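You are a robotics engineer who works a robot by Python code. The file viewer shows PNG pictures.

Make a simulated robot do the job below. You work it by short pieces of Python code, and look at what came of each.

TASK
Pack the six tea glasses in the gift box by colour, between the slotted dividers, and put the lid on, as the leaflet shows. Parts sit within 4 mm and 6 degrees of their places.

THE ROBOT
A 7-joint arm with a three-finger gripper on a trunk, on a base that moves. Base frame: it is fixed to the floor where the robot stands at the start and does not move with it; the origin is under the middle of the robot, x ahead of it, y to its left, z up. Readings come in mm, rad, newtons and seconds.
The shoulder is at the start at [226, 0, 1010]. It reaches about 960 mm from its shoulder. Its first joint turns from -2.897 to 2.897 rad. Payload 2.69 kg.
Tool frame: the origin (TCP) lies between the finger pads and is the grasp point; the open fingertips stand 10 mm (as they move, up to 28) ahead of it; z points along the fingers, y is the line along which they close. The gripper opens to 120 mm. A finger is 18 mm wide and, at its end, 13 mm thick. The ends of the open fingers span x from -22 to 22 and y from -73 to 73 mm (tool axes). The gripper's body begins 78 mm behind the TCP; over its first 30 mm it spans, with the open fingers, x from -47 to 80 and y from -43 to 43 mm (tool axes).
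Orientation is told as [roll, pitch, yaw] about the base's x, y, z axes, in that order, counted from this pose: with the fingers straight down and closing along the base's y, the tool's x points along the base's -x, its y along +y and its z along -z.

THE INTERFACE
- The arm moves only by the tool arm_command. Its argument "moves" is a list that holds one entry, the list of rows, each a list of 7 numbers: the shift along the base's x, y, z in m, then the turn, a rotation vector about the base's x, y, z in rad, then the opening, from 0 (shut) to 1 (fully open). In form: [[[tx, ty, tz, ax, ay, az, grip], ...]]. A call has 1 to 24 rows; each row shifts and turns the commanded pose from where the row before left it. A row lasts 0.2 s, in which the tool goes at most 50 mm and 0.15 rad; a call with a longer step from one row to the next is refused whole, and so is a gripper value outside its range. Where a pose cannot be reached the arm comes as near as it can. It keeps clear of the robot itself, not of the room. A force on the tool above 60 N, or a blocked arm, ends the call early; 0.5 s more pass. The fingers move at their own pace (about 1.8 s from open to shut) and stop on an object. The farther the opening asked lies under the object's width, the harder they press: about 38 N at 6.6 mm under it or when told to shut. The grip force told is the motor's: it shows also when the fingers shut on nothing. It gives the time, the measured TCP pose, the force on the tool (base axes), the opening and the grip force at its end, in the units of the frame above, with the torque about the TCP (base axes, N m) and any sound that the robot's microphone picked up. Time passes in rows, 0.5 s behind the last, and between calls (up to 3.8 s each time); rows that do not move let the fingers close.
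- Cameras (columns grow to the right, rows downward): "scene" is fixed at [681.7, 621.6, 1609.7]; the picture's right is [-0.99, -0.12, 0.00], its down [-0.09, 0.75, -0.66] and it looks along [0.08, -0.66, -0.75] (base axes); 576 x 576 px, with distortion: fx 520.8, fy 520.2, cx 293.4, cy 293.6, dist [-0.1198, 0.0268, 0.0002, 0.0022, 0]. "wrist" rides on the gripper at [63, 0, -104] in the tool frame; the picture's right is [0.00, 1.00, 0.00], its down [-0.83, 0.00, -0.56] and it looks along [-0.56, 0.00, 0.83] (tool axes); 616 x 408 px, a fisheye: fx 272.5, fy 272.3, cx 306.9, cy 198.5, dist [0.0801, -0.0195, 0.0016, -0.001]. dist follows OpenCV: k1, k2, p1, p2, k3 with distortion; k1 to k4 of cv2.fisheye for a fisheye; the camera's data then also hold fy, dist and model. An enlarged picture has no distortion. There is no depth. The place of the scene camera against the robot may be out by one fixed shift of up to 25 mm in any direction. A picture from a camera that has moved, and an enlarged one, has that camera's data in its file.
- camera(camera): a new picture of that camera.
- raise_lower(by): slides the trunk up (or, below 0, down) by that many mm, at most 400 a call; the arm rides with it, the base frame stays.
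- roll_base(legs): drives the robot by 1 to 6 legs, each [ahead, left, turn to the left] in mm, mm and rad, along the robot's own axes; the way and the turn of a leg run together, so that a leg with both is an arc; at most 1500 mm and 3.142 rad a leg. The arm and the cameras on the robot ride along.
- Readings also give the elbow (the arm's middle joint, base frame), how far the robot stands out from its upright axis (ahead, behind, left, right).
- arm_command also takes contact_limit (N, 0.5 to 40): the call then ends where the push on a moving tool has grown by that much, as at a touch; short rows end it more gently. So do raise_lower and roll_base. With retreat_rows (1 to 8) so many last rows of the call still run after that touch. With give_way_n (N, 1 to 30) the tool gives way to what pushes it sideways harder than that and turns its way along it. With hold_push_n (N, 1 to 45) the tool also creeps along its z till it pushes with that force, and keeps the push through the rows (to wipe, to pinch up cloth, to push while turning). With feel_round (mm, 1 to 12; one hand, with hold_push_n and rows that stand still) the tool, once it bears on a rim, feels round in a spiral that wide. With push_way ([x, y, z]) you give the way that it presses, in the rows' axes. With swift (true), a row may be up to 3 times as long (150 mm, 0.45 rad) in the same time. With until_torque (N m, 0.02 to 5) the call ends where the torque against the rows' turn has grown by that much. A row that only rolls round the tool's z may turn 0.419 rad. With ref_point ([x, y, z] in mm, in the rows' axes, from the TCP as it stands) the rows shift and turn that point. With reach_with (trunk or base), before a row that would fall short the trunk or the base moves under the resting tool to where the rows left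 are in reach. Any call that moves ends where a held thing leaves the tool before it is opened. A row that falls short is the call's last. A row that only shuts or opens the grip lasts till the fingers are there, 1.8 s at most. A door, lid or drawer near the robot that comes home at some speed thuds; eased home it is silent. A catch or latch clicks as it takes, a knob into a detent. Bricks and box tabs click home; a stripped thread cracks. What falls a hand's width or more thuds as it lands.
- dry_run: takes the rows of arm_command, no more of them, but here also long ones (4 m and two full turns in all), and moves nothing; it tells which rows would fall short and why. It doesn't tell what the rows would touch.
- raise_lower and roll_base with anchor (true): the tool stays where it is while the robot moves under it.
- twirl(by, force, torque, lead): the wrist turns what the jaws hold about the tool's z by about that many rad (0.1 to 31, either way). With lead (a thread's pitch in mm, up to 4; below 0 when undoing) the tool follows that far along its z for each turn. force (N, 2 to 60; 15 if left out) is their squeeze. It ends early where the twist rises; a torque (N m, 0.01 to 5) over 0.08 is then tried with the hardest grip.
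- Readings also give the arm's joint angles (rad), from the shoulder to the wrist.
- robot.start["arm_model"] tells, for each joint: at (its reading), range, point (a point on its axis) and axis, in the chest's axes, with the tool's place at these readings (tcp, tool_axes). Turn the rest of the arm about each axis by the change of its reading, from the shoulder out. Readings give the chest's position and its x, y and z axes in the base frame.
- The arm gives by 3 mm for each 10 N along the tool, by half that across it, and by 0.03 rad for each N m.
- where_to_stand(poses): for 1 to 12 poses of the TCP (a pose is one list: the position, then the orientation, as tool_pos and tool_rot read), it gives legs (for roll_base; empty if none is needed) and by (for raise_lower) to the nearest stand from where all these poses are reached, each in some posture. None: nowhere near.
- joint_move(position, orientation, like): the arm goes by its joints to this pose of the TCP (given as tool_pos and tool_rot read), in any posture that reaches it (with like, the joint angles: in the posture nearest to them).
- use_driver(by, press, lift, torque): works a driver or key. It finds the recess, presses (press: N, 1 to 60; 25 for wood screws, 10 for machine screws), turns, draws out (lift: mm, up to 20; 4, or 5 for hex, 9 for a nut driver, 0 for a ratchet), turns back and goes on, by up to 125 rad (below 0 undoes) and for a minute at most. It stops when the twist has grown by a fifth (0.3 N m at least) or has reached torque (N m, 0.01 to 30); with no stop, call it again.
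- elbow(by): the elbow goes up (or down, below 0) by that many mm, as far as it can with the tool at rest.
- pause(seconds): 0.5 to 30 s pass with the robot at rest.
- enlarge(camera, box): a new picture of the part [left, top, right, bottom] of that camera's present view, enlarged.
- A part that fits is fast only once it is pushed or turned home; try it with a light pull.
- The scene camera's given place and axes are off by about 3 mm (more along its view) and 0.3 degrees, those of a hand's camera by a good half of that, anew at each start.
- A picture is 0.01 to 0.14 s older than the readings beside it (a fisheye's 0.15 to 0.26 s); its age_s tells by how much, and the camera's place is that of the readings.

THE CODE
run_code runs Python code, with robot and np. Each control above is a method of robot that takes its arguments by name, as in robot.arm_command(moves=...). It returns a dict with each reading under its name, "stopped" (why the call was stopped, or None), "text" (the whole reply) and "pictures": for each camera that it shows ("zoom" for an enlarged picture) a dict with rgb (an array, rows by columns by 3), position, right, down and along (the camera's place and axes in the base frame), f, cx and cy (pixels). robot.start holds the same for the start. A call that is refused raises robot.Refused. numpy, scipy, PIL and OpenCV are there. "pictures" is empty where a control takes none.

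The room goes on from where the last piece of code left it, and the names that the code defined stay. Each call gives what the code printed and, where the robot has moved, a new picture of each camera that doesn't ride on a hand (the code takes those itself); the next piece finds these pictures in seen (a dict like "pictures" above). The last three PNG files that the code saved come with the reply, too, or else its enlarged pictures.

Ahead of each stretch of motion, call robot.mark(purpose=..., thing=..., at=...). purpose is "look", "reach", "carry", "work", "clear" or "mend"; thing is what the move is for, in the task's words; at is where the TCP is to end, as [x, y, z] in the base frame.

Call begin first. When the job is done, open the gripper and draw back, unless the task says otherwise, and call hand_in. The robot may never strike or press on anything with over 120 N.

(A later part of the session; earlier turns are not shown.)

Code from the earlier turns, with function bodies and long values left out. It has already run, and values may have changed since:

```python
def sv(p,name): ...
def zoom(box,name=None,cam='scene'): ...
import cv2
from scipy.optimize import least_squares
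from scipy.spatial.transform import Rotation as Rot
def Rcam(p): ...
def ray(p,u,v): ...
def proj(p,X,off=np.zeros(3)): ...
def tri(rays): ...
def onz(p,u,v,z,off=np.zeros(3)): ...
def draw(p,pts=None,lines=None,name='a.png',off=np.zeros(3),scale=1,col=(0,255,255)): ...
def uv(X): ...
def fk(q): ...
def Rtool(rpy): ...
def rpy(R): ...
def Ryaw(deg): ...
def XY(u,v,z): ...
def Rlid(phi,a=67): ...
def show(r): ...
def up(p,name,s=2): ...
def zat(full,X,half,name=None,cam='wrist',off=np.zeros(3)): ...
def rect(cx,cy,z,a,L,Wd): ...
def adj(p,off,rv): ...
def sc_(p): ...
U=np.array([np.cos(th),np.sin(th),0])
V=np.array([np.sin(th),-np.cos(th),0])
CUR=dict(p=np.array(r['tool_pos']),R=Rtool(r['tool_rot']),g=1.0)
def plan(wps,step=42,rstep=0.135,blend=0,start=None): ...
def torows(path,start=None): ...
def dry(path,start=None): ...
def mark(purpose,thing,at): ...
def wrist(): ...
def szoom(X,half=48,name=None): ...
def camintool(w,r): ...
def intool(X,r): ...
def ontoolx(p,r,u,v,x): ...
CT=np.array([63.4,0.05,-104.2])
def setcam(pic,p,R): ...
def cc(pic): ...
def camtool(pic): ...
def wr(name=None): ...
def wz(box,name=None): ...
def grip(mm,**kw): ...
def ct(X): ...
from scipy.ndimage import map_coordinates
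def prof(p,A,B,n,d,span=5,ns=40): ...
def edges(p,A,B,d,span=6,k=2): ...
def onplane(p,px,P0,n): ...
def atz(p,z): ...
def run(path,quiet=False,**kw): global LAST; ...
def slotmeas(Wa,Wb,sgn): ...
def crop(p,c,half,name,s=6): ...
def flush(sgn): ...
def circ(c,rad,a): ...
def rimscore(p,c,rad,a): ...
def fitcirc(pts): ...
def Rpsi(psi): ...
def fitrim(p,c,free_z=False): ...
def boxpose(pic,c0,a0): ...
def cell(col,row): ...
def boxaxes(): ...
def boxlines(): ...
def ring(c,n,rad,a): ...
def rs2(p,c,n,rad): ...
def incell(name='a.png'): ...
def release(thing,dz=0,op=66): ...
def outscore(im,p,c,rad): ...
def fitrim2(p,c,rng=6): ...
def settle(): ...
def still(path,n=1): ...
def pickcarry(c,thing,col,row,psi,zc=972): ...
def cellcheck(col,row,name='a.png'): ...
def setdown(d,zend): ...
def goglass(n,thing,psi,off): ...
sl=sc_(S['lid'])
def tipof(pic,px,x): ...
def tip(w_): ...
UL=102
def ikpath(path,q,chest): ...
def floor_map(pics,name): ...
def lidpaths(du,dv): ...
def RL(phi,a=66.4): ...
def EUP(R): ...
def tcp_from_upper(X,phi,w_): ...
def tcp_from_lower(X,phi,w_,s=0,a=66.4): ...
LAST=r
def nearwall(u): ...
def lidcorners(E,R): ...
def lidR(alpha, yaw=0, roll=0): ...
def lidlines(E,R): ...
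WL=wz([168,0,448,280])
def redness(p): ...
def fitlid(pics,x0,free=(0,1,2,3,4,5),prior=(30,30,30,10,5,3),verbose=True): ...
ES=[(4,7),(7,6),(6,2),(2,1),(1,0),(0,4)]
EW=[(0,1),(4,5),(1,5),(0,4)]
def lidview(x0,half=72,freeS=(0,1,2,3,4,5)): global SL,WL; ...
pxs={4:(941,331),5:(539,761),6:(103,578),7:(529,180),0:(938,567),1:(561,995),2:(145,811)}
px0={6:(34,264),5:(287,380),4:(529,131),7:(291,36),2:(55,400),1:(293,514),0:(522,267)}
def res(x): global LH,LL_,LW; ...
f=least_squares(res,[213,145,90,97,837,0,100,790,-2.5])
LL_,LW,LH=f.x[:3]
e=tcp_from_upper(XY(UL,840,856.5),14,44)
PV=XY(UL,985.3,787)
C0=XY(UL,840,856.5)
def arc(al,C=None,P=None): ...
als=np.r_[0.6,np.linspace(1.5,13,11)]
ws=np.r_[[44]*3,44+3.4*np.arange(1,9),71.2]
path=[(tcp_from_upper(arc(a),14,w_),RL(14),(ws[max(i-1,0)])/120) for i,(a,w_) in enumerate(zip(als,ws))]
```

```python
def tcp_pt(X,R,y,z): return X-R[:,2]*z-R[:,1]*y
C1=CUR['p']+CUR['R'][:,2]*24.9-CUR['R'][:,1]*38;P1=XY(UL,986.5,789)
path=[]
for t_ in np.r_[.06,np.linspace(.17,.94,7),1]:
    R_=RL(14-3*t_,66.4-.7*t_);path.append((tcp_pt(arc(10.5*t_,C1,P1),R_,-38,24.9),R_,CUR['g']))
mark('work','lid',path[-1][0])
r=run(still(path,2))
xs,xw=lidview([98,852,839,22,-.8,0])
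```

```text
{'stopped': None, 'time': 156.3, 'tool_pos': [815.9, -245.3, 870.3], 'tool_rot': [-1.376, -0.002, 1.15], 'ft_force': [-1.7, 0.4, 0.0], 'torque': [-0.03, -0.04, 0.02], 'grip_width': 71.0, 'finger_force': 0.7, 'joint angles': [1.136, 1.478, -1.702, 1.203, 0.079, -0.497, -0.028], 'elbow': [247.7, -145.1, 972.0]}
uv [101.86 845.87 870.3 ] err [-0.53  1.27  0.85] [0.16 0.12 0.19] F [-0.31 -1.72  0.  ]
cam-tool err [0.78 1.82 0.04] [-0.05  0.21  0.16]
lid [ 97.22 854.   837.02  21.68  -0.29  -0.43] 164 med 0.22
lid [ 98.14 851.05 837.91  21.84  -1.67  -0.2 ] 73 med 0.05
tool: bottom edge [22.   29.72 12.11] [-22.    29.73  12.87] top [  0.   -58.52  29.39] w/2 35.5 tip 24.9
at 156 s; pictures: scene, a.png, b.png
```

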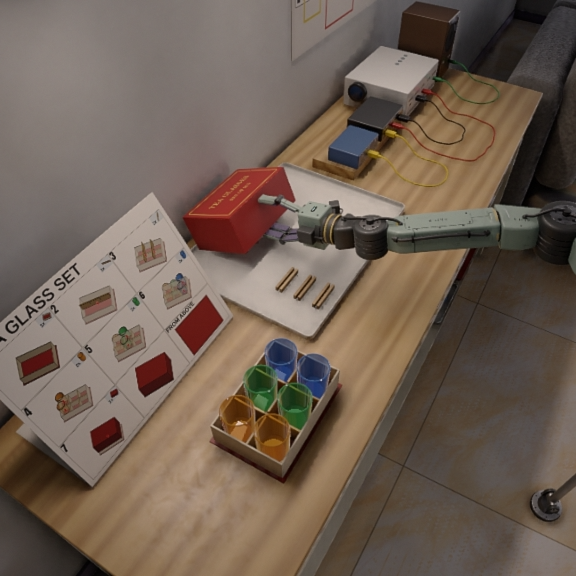

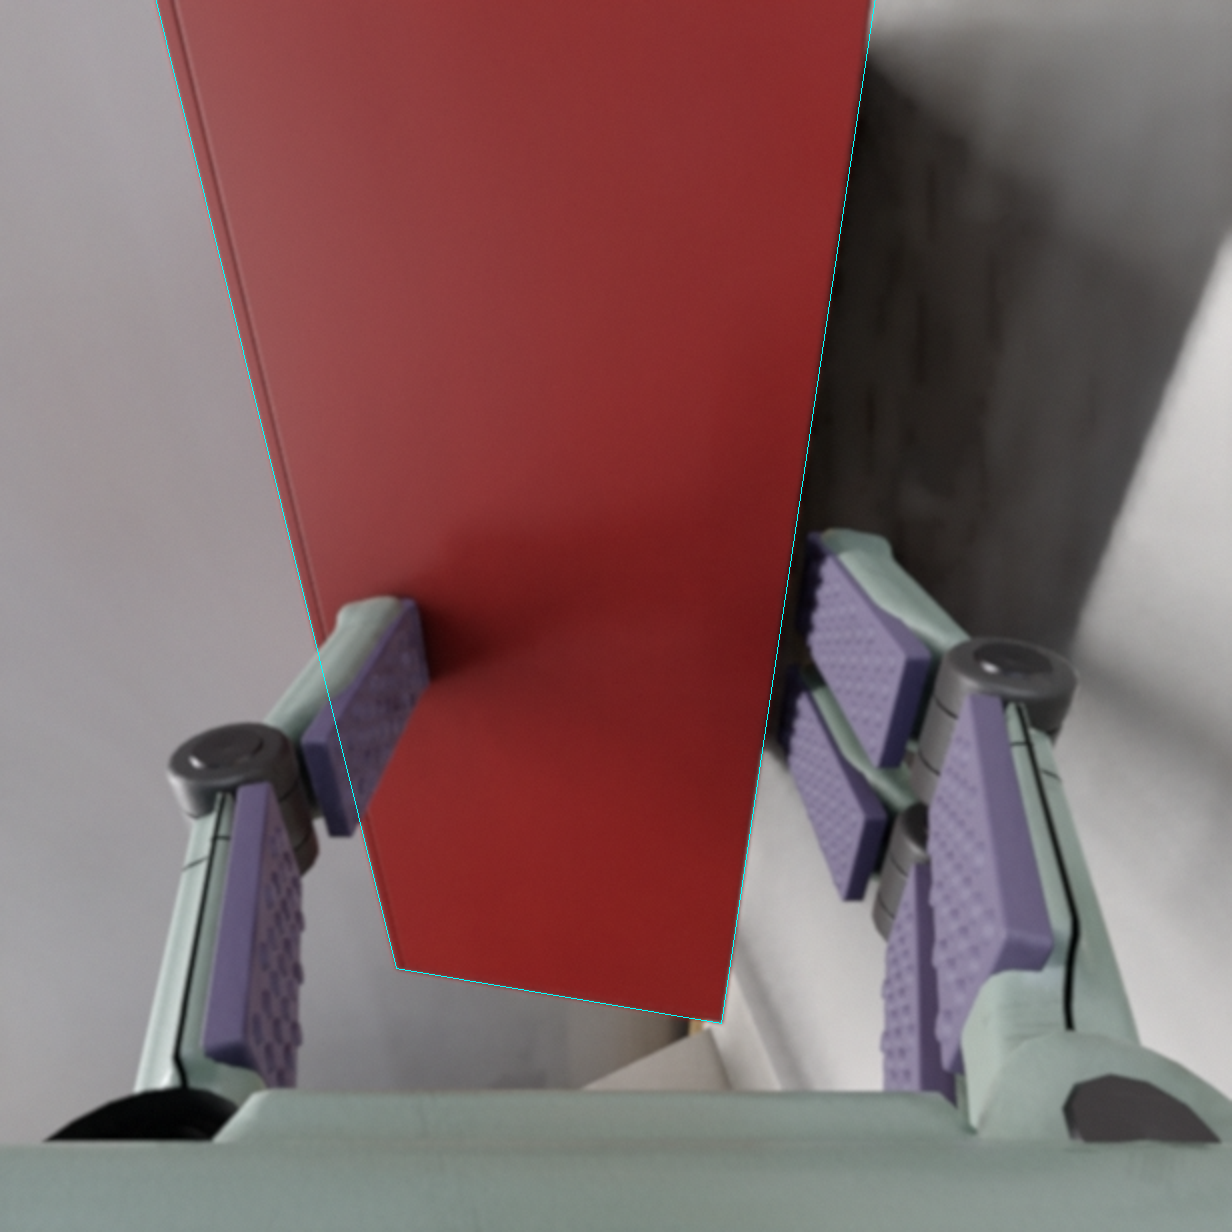

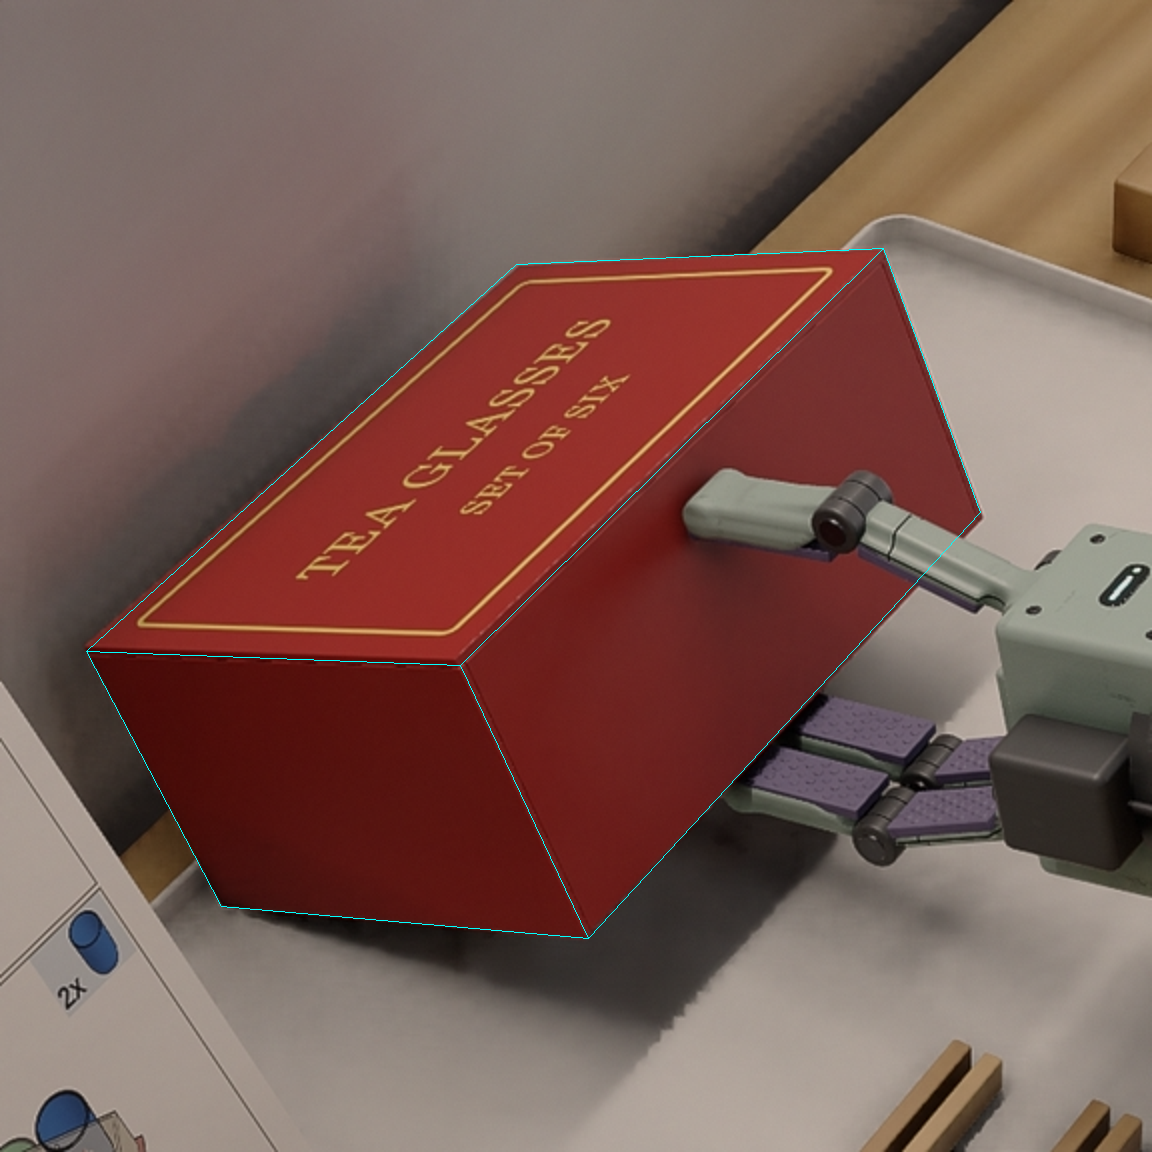

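```python
YA=65.7;R1=CUR['R'];Lp=CUR['p']+R1[:,2]*tip(71.2)+R1[:,1]*35.6+EUP(R1)*5
ws=np.r_[71.2,71.2,71.2+3.4*np.arange(1,9),98.4]
path=[(tcp_from_lower(Lp-EUP(R1)*(2.5 if i==0 else 0),11,w_,0,YA),R1,ws[max(i-1,0)]/120) for i,w_ in enumerate(ws)]
mark('work','lid',path[-1][0])
r=run(path)
assert not r['stopped'] and r['grip_width']>96.5
E1=Lp-R1[:,2]*12;P2=XY(UL,986,785);print(uv(E1),np.degrees(np.arctan2(E1[2]-785,986-uv(E1)[1])))
path=[]
for t_ in np.r_[.06,np.linspace(.18,.94,7),1]:
    path.append((tcp_from_lower(arc(-10*t_,E1,P2),11+12*t_,98.4,12-4*t_,YA),RL(11+12*t_,YA),98.4/120))
mark('work','lid',path[-1][0])
r=run(still(path,2))
xs,xw=lidview([98,843.5,812.5,11,-.6,0])
```

```text
{'stopped': None, 'time': 158.6, 'tool_pos': [823.9, -249.4, 886.2], 'tool_rot': [-1.373, -0.001, 1.148], 'ft_force': [-0.1, -0.6, -1.1], 'torque': [0.0, 0.03, -0.03], 'grip_width': 97.8, 'finger_force': 0.0, 'joint angles': [1.11, 1.513, -1.709, 1.161, 0.14, -0.476, -0.051], 'elbow': [254.2, -141.8, 985.4]}
uv [101.31 854.84 886.2 ] err [-0.96  0.51 -0.31] [0.33 0.06 0.08] F [-0.59  0.15 -1.1 ]
[102.3  851.4  836.96] 21.107106889085735
{'stopped': None, 'time': 160.9, 'tool_pos': [825.3, -250.1, 862.5], 'tool_rot': [-1.172, -0.002, 1.144], 'ft_force': [-0.7, 0.5, -0.3], 'torque': [0.01, 0.02, 0.02], 'grip_width': 97.8, 'finger_force': 0.4, 'joint angles': [1.037, 1.679, -1.927, 1.091, 0.661, -0.433, -0.25], 'elbow': [275.6, -127.2, 1035.4]}
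uv [101.23 856.4  862.5 ] err [-0.96  2.49  0.28] [-0.15  0.11 -0.15] F [ 0.18 -0.84 -0.3 ]
cam-tool err [-0.03  0.92  0.9 ] [-0.16  0.1  -0.22]
lid [ 97.57 844.71 812.67  11.52  -0.38  -0.5 ] 155 med 0.22
lid [ 97.31 841.92 814.79  11.93  -0.95  -0.2 ] 72 med 0.11
tool: bottom edge [22.   48.29  7.45] [-22.    48.36   7.69] top [  0.   -39.85  -9.67] w/2 48.9 tip 18.8
at 161 s; pictures: scene, a.png, b.png
```

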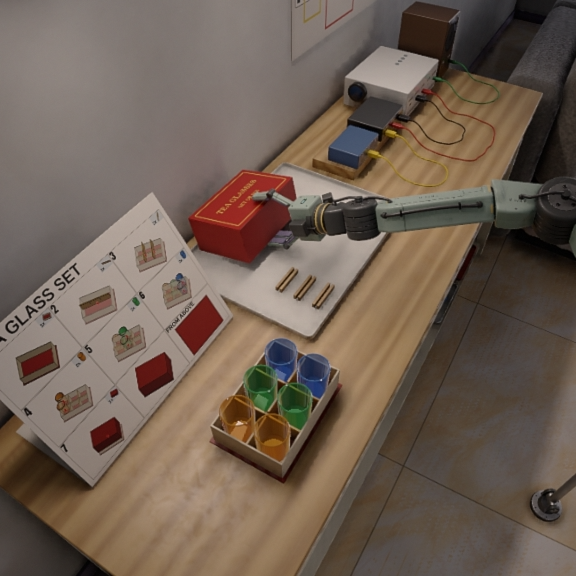

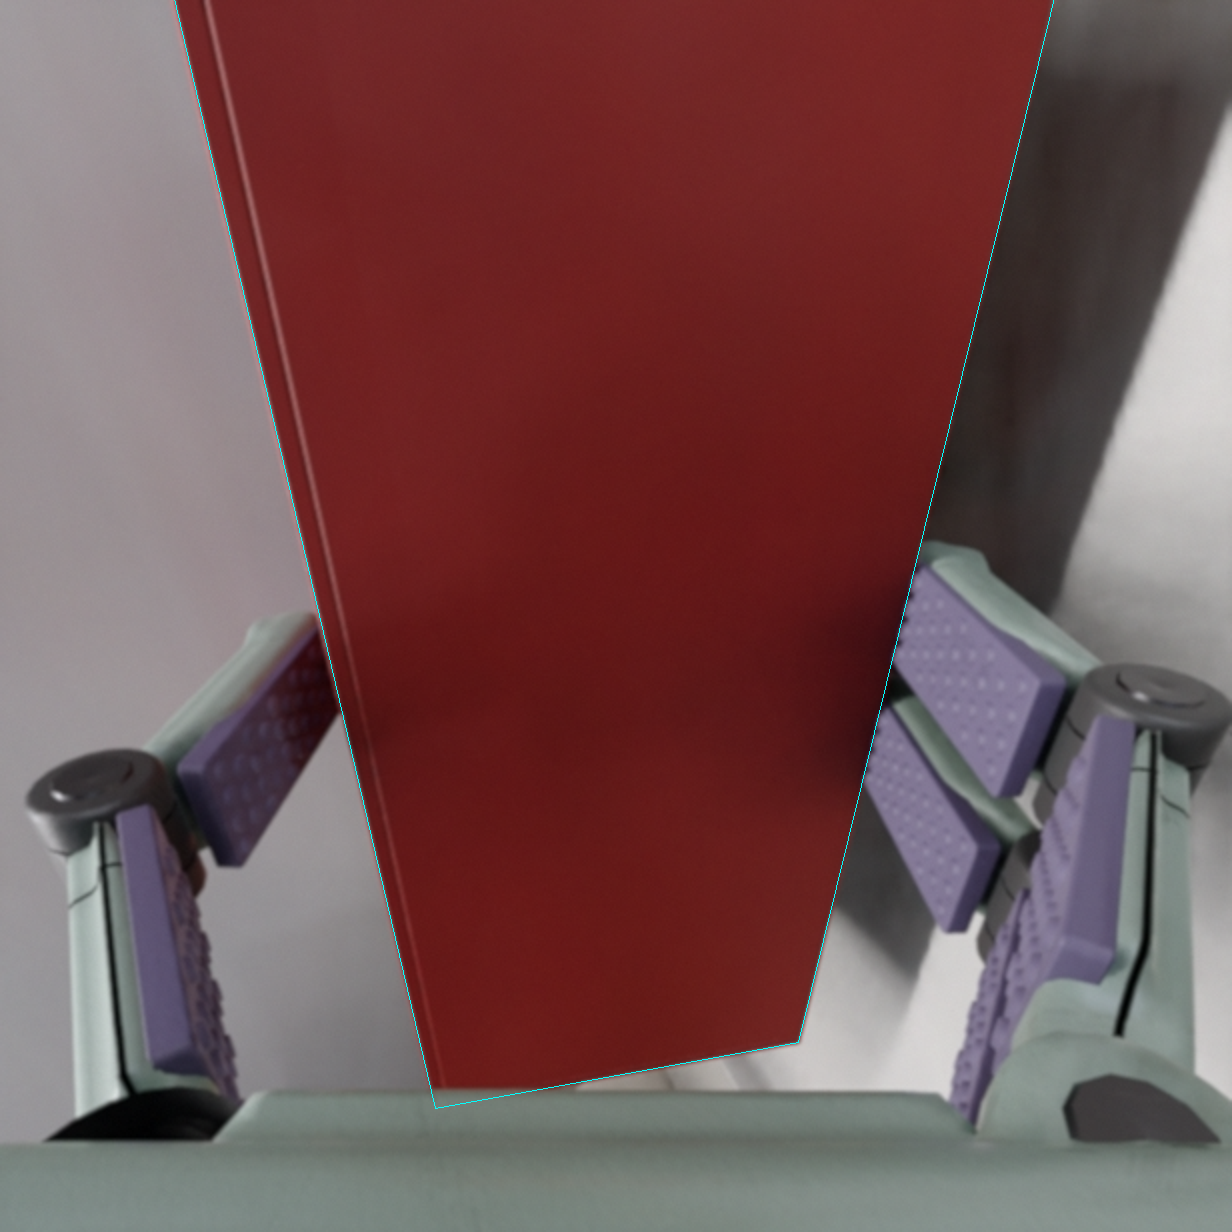

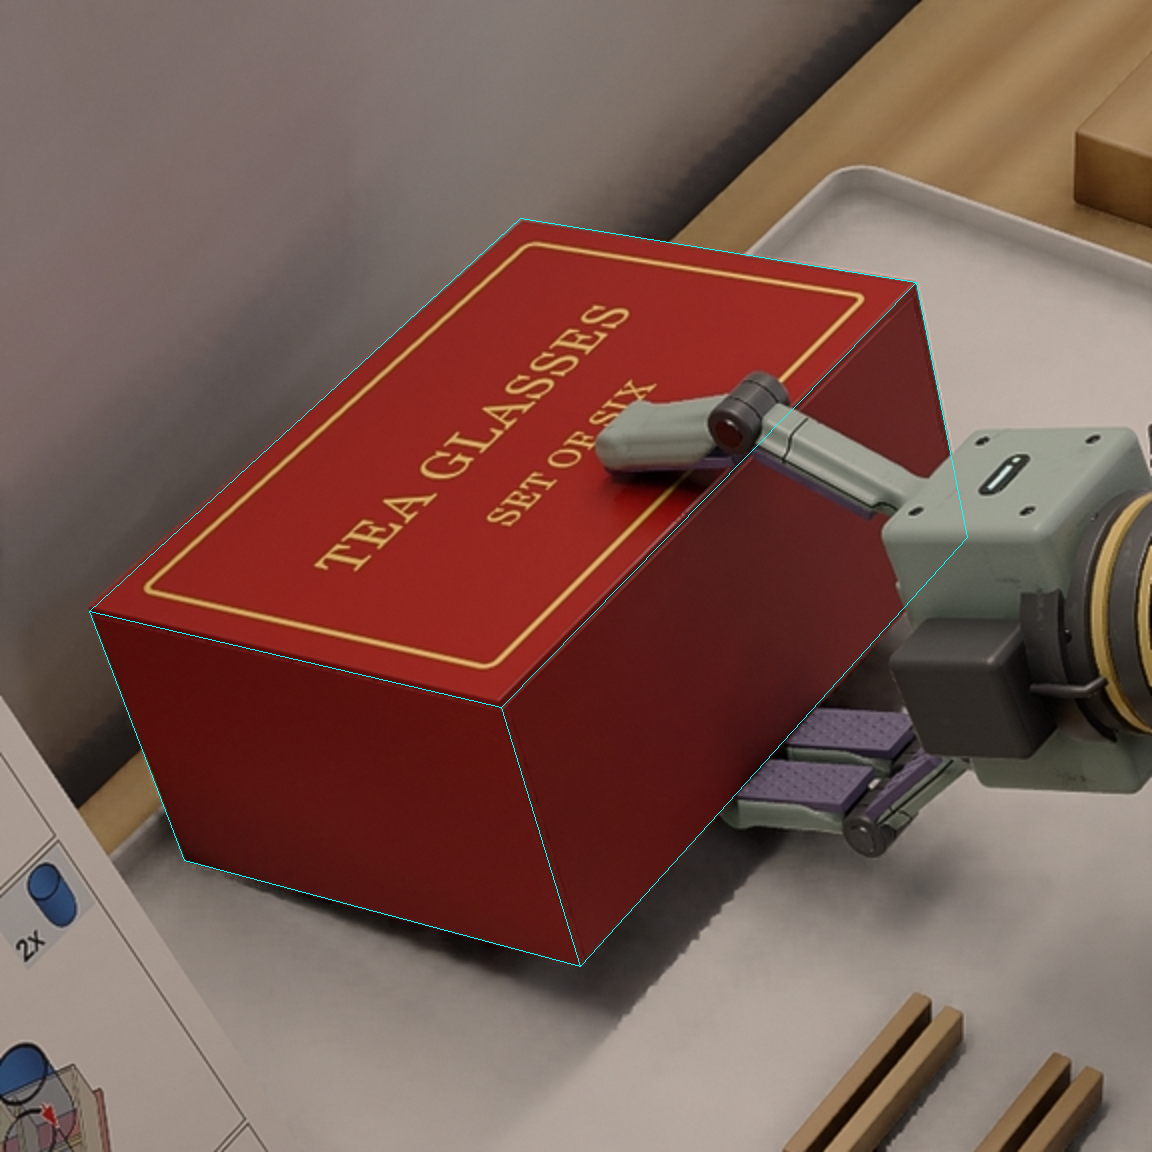

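```python
R1=CUR['R'];E1=CUR['p']+R1[:,2]*(tip(98.4)-11)+R1[:,1]*49.2;P2=XY(UL,984,785)
path=[]
for t_ in [.12,.37,.63,.88,1]:
    path.append((tcp_from_lower(arc(6*t_,E1,P2),23+9.5*t_,98.4,11,YA),RL(23+9.5*t_,YA),98.4/120))
R2_=path[-1][1];pe=path[-1][0]
path+=[(pe-R2_[:,2]*k,R2_,98.4/120) for k in(2,4,6)]
mark('work','lid',path[-1][0])
r=run(still(path,2))
xs,xw=lidview([98,846,829,17.5,-.6,0]);print('far edge',xs[1]+LW*np.cos(np.radians(xs[3])))
```

```text
{'stopped': None, 'time': 163.0, 'tool_pos': [830.0, -248.9, 877.4], 'tool_rot': [-1.002, -0.003, 1.145], 'ft_force': [0.2, 0.7, -0.1], 'torque': [0.01, 0.01, 0.02], 'grip_width': 97.8, 'finger_force': 0.4, 'joint angles': [0.925, 1.81, -2.1, 0.942, 1.4, -0.421, -0.747], 'elbow': [302.2, -98.4, 1080.8]}
uv [104.21 860.23 877.4 ] err [ 2.05 -0.23 -0.08] [ 0.09  0.17 -0.1 ] F [ 0.72 -0.1  -0.1 ]
cam-tool err [ 2.36 -0.2  -0.27] [ 0.08  0.15 -0.11]
lid [ 98.84 848.22 826.93  17.39  -0.86  -0.49] 143 med 0.27
lid [ 96.98 846.03 829.59  17.38  -1.48  -0.29] 74 med 0.11
tool: bottom edge [22.   48.15 13.39] [-22.    48.02  14.01] top [  0.   -38.65  -9.73] w/2 48.9 tip 18.8
far edge 986.8340276773185
at 163 s; pictures: scene, a.png, b.png
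```

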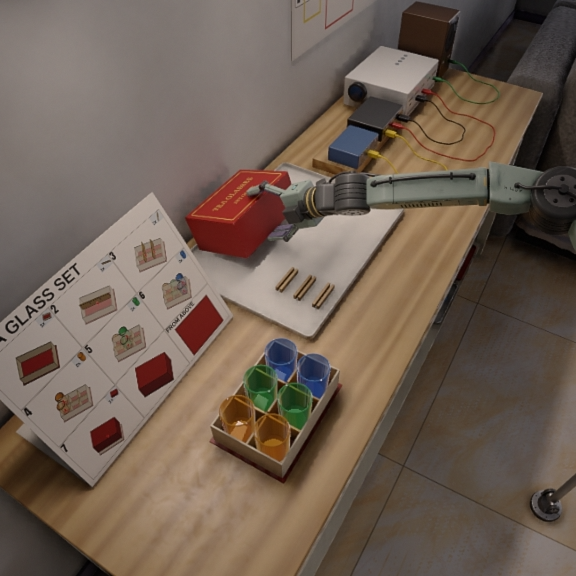

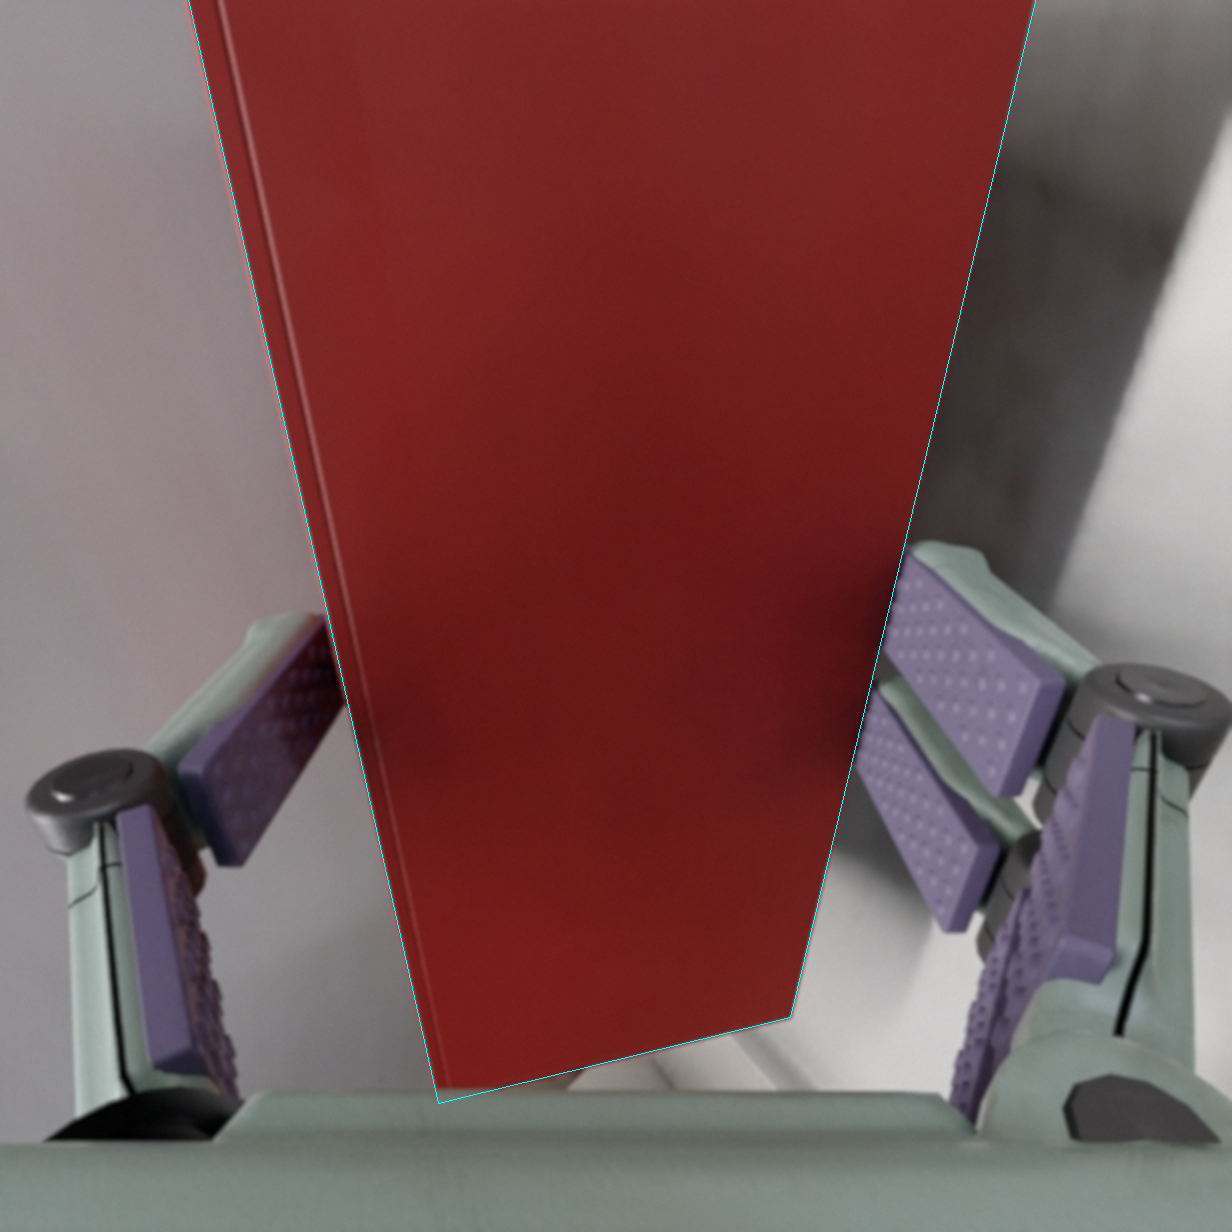

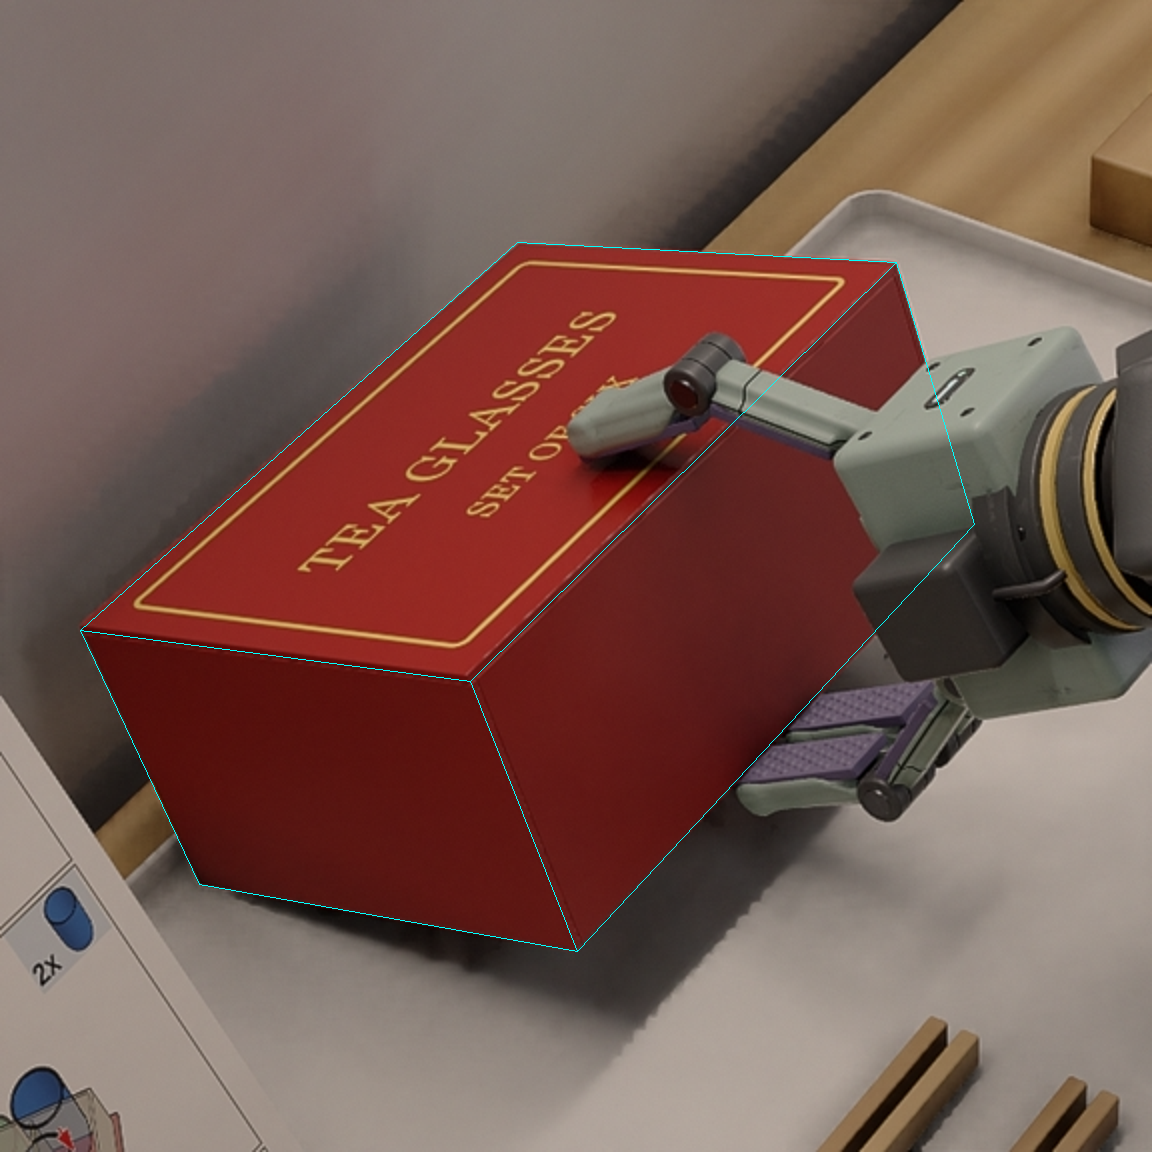

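```python
Wp=wz([355,130,455,230]);sv(Wp,'a.png');up(Wp,'a.png',2)
Sp=sc_(szoom(XY(102,846,828),48));c_=proj(Sp,XY(104,835,830))[0];crop(Sp,c_,90,'b.png',6);print(c_)
```

```text
[309.97 297.06]
at 163 s; pictures: a.png, b.png
```

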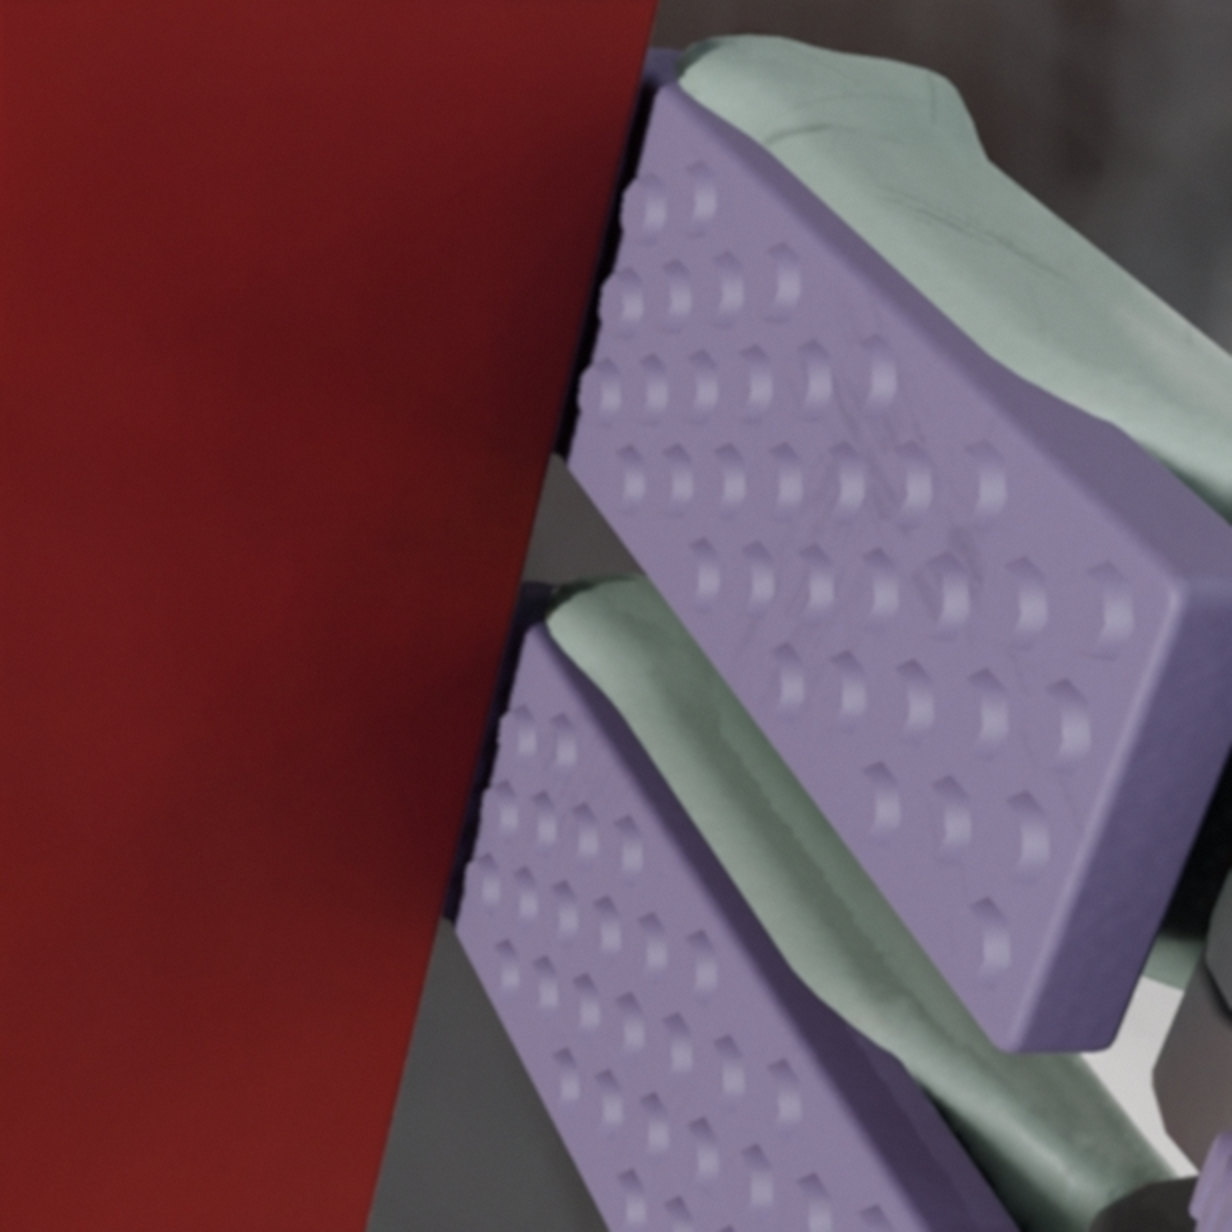

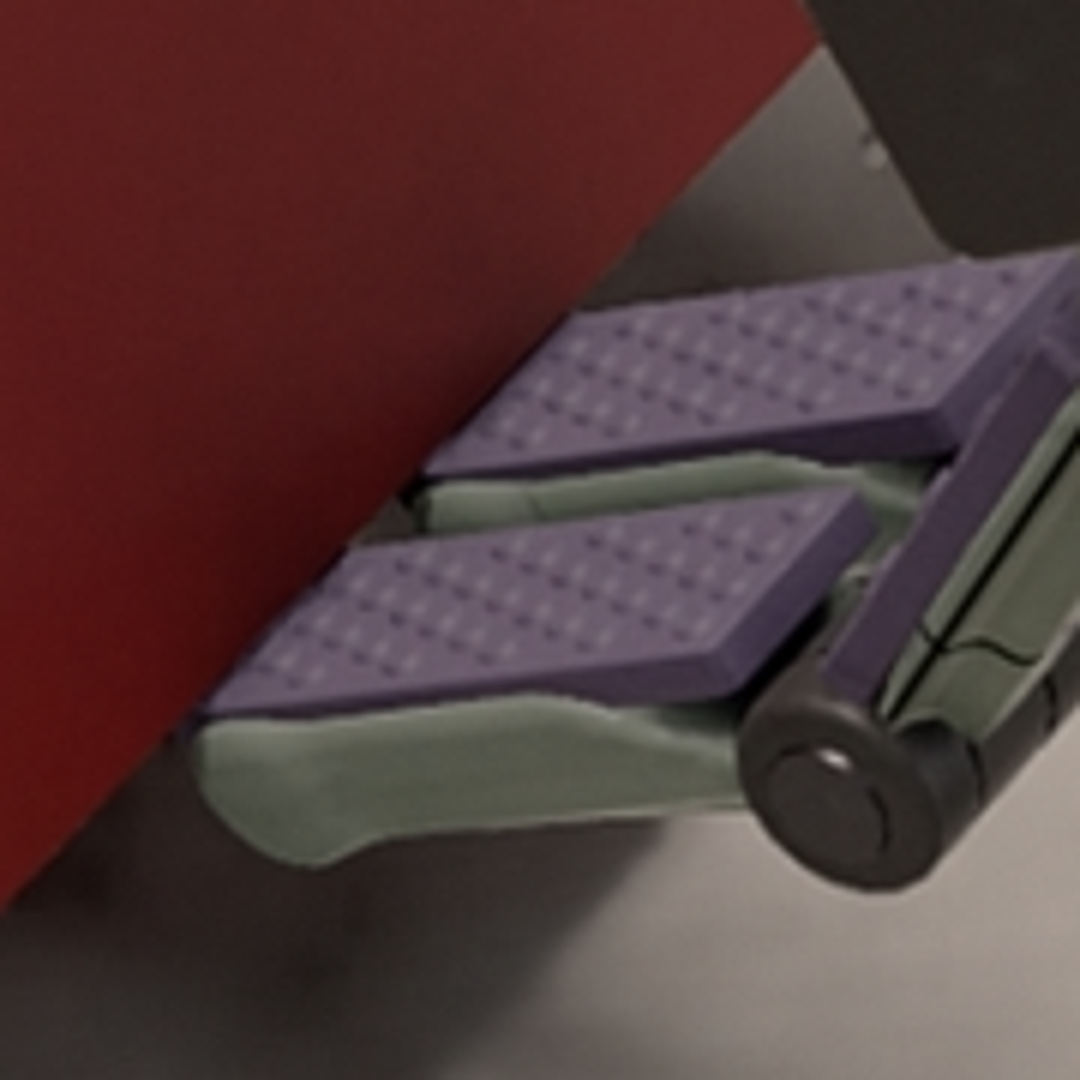

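```python
def overlap(Wp,Sp,c_,root_w,tip_w,edge_w,root_s,edge_s):
    h=lambda p:(p[0]/2-.25,p[1]/2-.25)
    root=tipof(Wp,h(root_w),21.6);tp=tipof(Wp,h(tip_w),21.8);print('root',root,'tip',tp)
    q=setcam(Wp,np.zeros(3),np.eye(3));n1=np.cross(ray(q,*h(edge_w[0]))[1],ray(q,*h(edge_w[1]))[1])
    g=lambda p:(int(c_[0]-90)+(p[0]+.5)/6-.5,int(c_[1]-90)+(p[1]+.5)/6-.5)
    Rt=CUR['R'].T;o,d=ray(Sp,*g(root_s));r2=np.array([-21.6,root[1],root[2]]);dist=np.linalg.norm(CUR['p']+CUR['R']@r2-o);ot=r2-Rt@d*dist
    n2=np.cross(Rt@ray(Sp,*g(edge_s[0]))[1],Rt@ray(Sp,*g(edge_s[1]))[1])
    for x_ in(22,-22):
        X=np.linalg.solve(np.array([n1,n2,[1,0,0]]),[n1@CT,n2@ot,x_]);print('edge',X,'s',round(tp[2]-X[2],2))
overlap(Wp,Sp,c_,(1174,592),(660,49),[(657,0),(366,1231)],(721,652),[(822,42),(0,912)])
```

```text
root [ 21.6   50.65 -28.1 ] tip [21.8  51.56 20.01]
edge [22.   55.56 31.28] s -11.27
edge [-22.    55.51  31.63] s -11.62
at 163 s; pictures: none, as the robot has not moved
```

```python
def edgepx(Wp,row=24):
    im=Wp['rgb'][row-2:row+3].astype(float).mean(0);red=im[:,0]-im[:,1];k=np.where(red>0.5*np.median(red[200:280]))[0];k=k[k<420][-1];return k+(red[k]-0.5*np.median(red[200:280]))/(red[k]-red[k+1])
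print(Wp['f'],edgepx(Wp,10),edgepx(Wp,560))
r=run(still([(CUR['p']-CUR['R'][:,2]*0.9,CUR['R'],CUR['g'])],2))
Wp2=wz([355,130,455,230]);up(Wp2,'a.png',2);print(edgepx(Wp2,10),edgepx(Wp2,560))
```

```text
1460.6 326.3970588235294 363.9999999999968
{'stopped': None, 'time': 163.7, 'tool_pos': [829.9, -249.1, 877.1], 'tool_rot': [-1.002, -0.003, 1.145], 'ft_force': [0.9, 0.1, -0.8], 'torque': [0.01, 0.0, 0.0], 'grip_width': 97.8, 'finger_force': 0.0, 'joint angles': [0.925, 1.81, -2.1, 0.941, 1.401, -0.421, -0.749], 'elbow': [303.3, -98.7, 1077.3]}
uv [103.98 860.22 877.1 ] err [ 1.82  0.52 -0.86] [ 0.09  0.17 -0.1 ] F [ 0.45  0.78 -0.8 ]
324.2916666666667 368.00000000000074
at 164 s; pictures: scene, a.png
```

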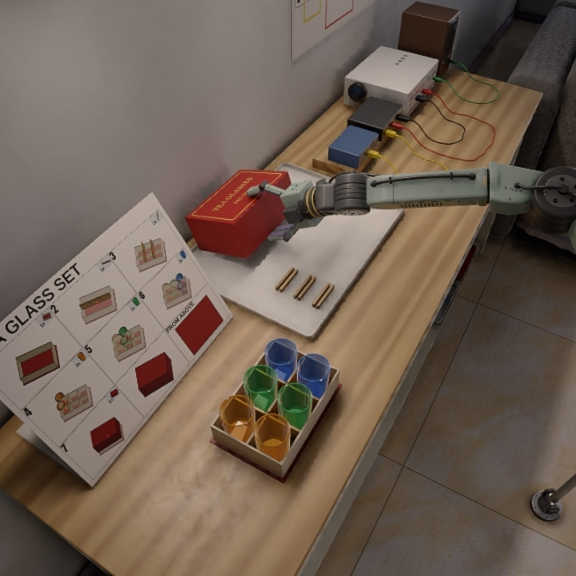

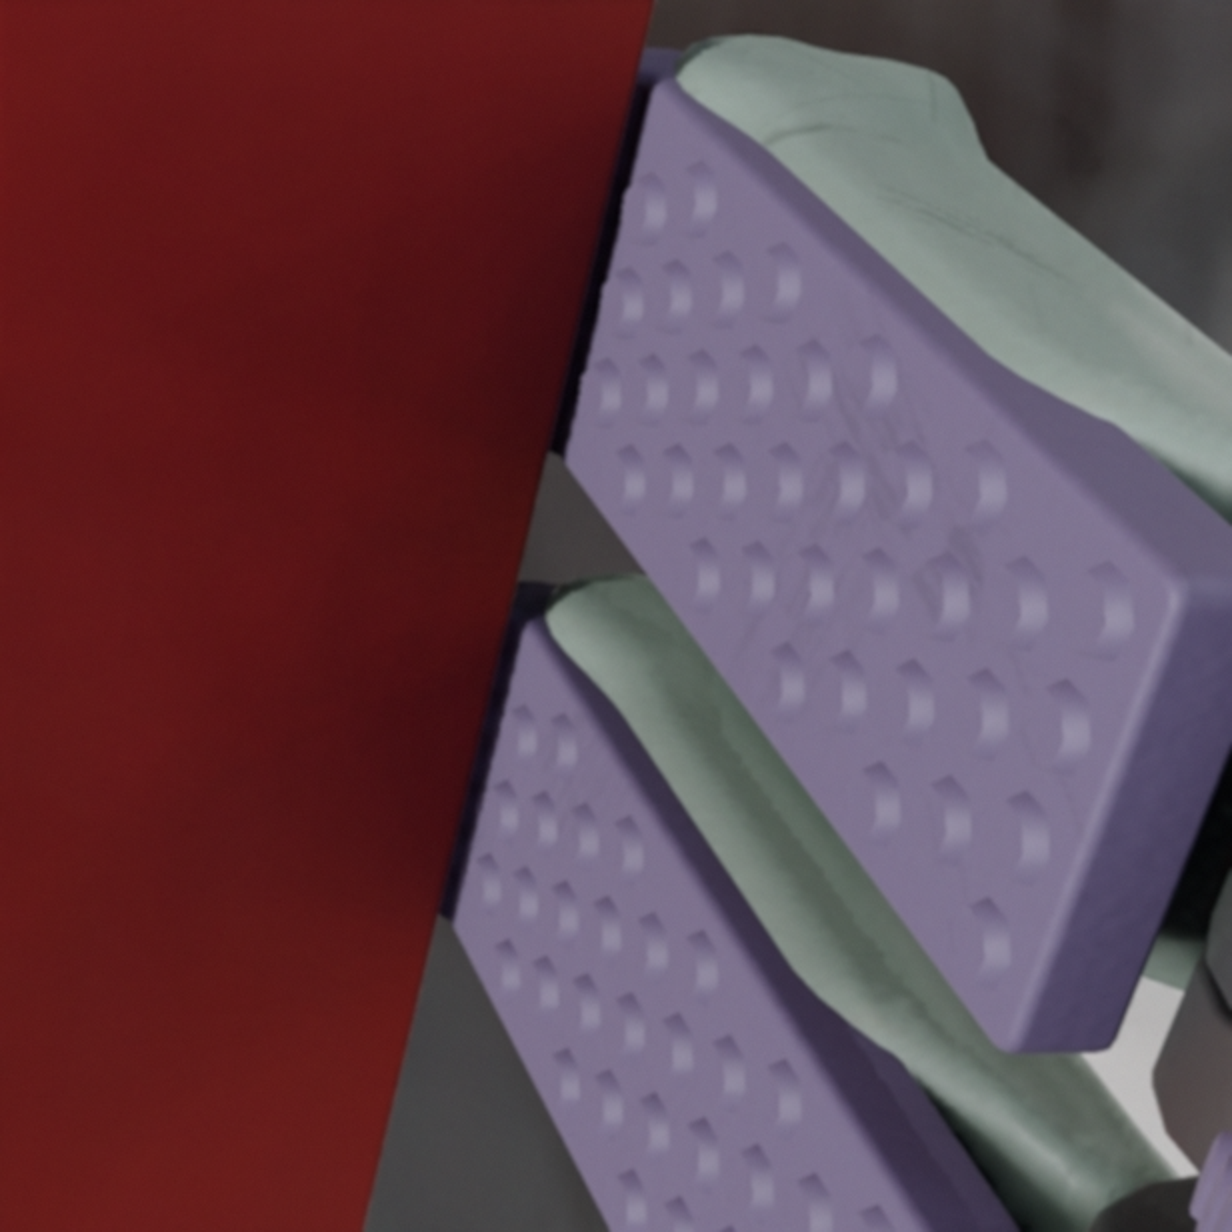

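```python
r=run(still([(CUR['p']-CUR['R'][:,2]*0.55,CUR['R'],CUR['g'])],1))
Wp2=wz([355,130,455,230]);ep=edgepx(Wp2,10);s_=4.4-(326.4-ep)*0.205;print('s',s_)
if 2.8<s_<4.1:
    mark('reach','lid',CUR['p'])
    r=grip(89.5);r=run(still([(CUR['p'],CUR['R'],CUR['g'])],1))
    Wp3=wz([350,130,450,230]);up(Wp3,'c.png',2)
    xs,xw=lidview([98,848,831,18,-.8,0])
```

```text
{'stopped': None, 'time': 164.2, 'tool_pos': [829.7, -249.2, 877.8], 'tool_rot': [-1.002, -0.001, 1.145], 'ft_force': [-0.3, -1.1, 0.1], 'torque': [-0.01, -0.01, -0.03], 'grip_width': 97.8, 'finger_force': 0.1, 'joint angles': [0.929, 1.813, -2.1, 0.948, 1.398, -0.421, -0.745], 'elbow': [301.7, -98.2, 1081.8]}
uv [103.81 860.07 877.8 ] err [ 1.64  0.84 -0.45] [ 0.09  0.06 -0.1 ] F [-1.13  0.17  0.1 ]
s 3.4528694029850815
{'stopped': None, 'time': 165.3, 'tool_pos': [829.7, -249.3, 877.6], 'tool_rot': [-1.002, -0.003, 1.145], 'ft_force': [-0.6, 0.4, 0.6], 'torque': [-0.01, -0.09, 0.01], 'grip_width': 94.4, 'finger_force': 22.3, 'joint angles': [0.929, 1.813, -2.1, 0.948, 1.396, -0.421, -0.744], 'elbow': [301.7, -98.2, 1081.8]}
uv [103.72 860.11 877.6 ] err [ 1.55  0.88 -0.65] [ 0.09  0.17 -0.1 ] F [ 0.13 -0.71  0.6 ]
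{'stopped': None, 'time': 165.8, 'tool_pos': [829.7, -249.3, 877.6], 'tool_rot': [-1.002, -0.003, 1.145], 'ft_force': [1.7, 0.1, 1.1], 'torque': [0.02, -0.01, 0.04], 'grip_width': 94.4, 'finger_force': 22.2, 'joint angles': [0.929, 1.813, -2.1, 0.948, 1.398, -0.421, -0.744], 'elbow': [301.7, -98.2, 1081.8]}
uv [103.72 860.11 877.6 ] err [ 1.55  0.88 -0.65] [ 0.09  0.17 -0.1 ] F [0.77 1.52 1.1 ]
cam-tool err [0.75 2.03 0.15] [ 0.05  0.21 -0.22]
lid [ 98.22 850.26 827.97  17.84  -0.63  -0.5 ] 145 med 0.26
lid [ 97.54 848.14 830.36  17.99  -1.28  -0.28] 77 med 0.09
tool: bottom edge [22.   46.34 16.23] [-22.    46.29  16.72] top [  0.   -40.67  -6.03] w/2 47.2 tip 19.8
at 166 s; pictures: scene, c.png, a.png, b.png
```

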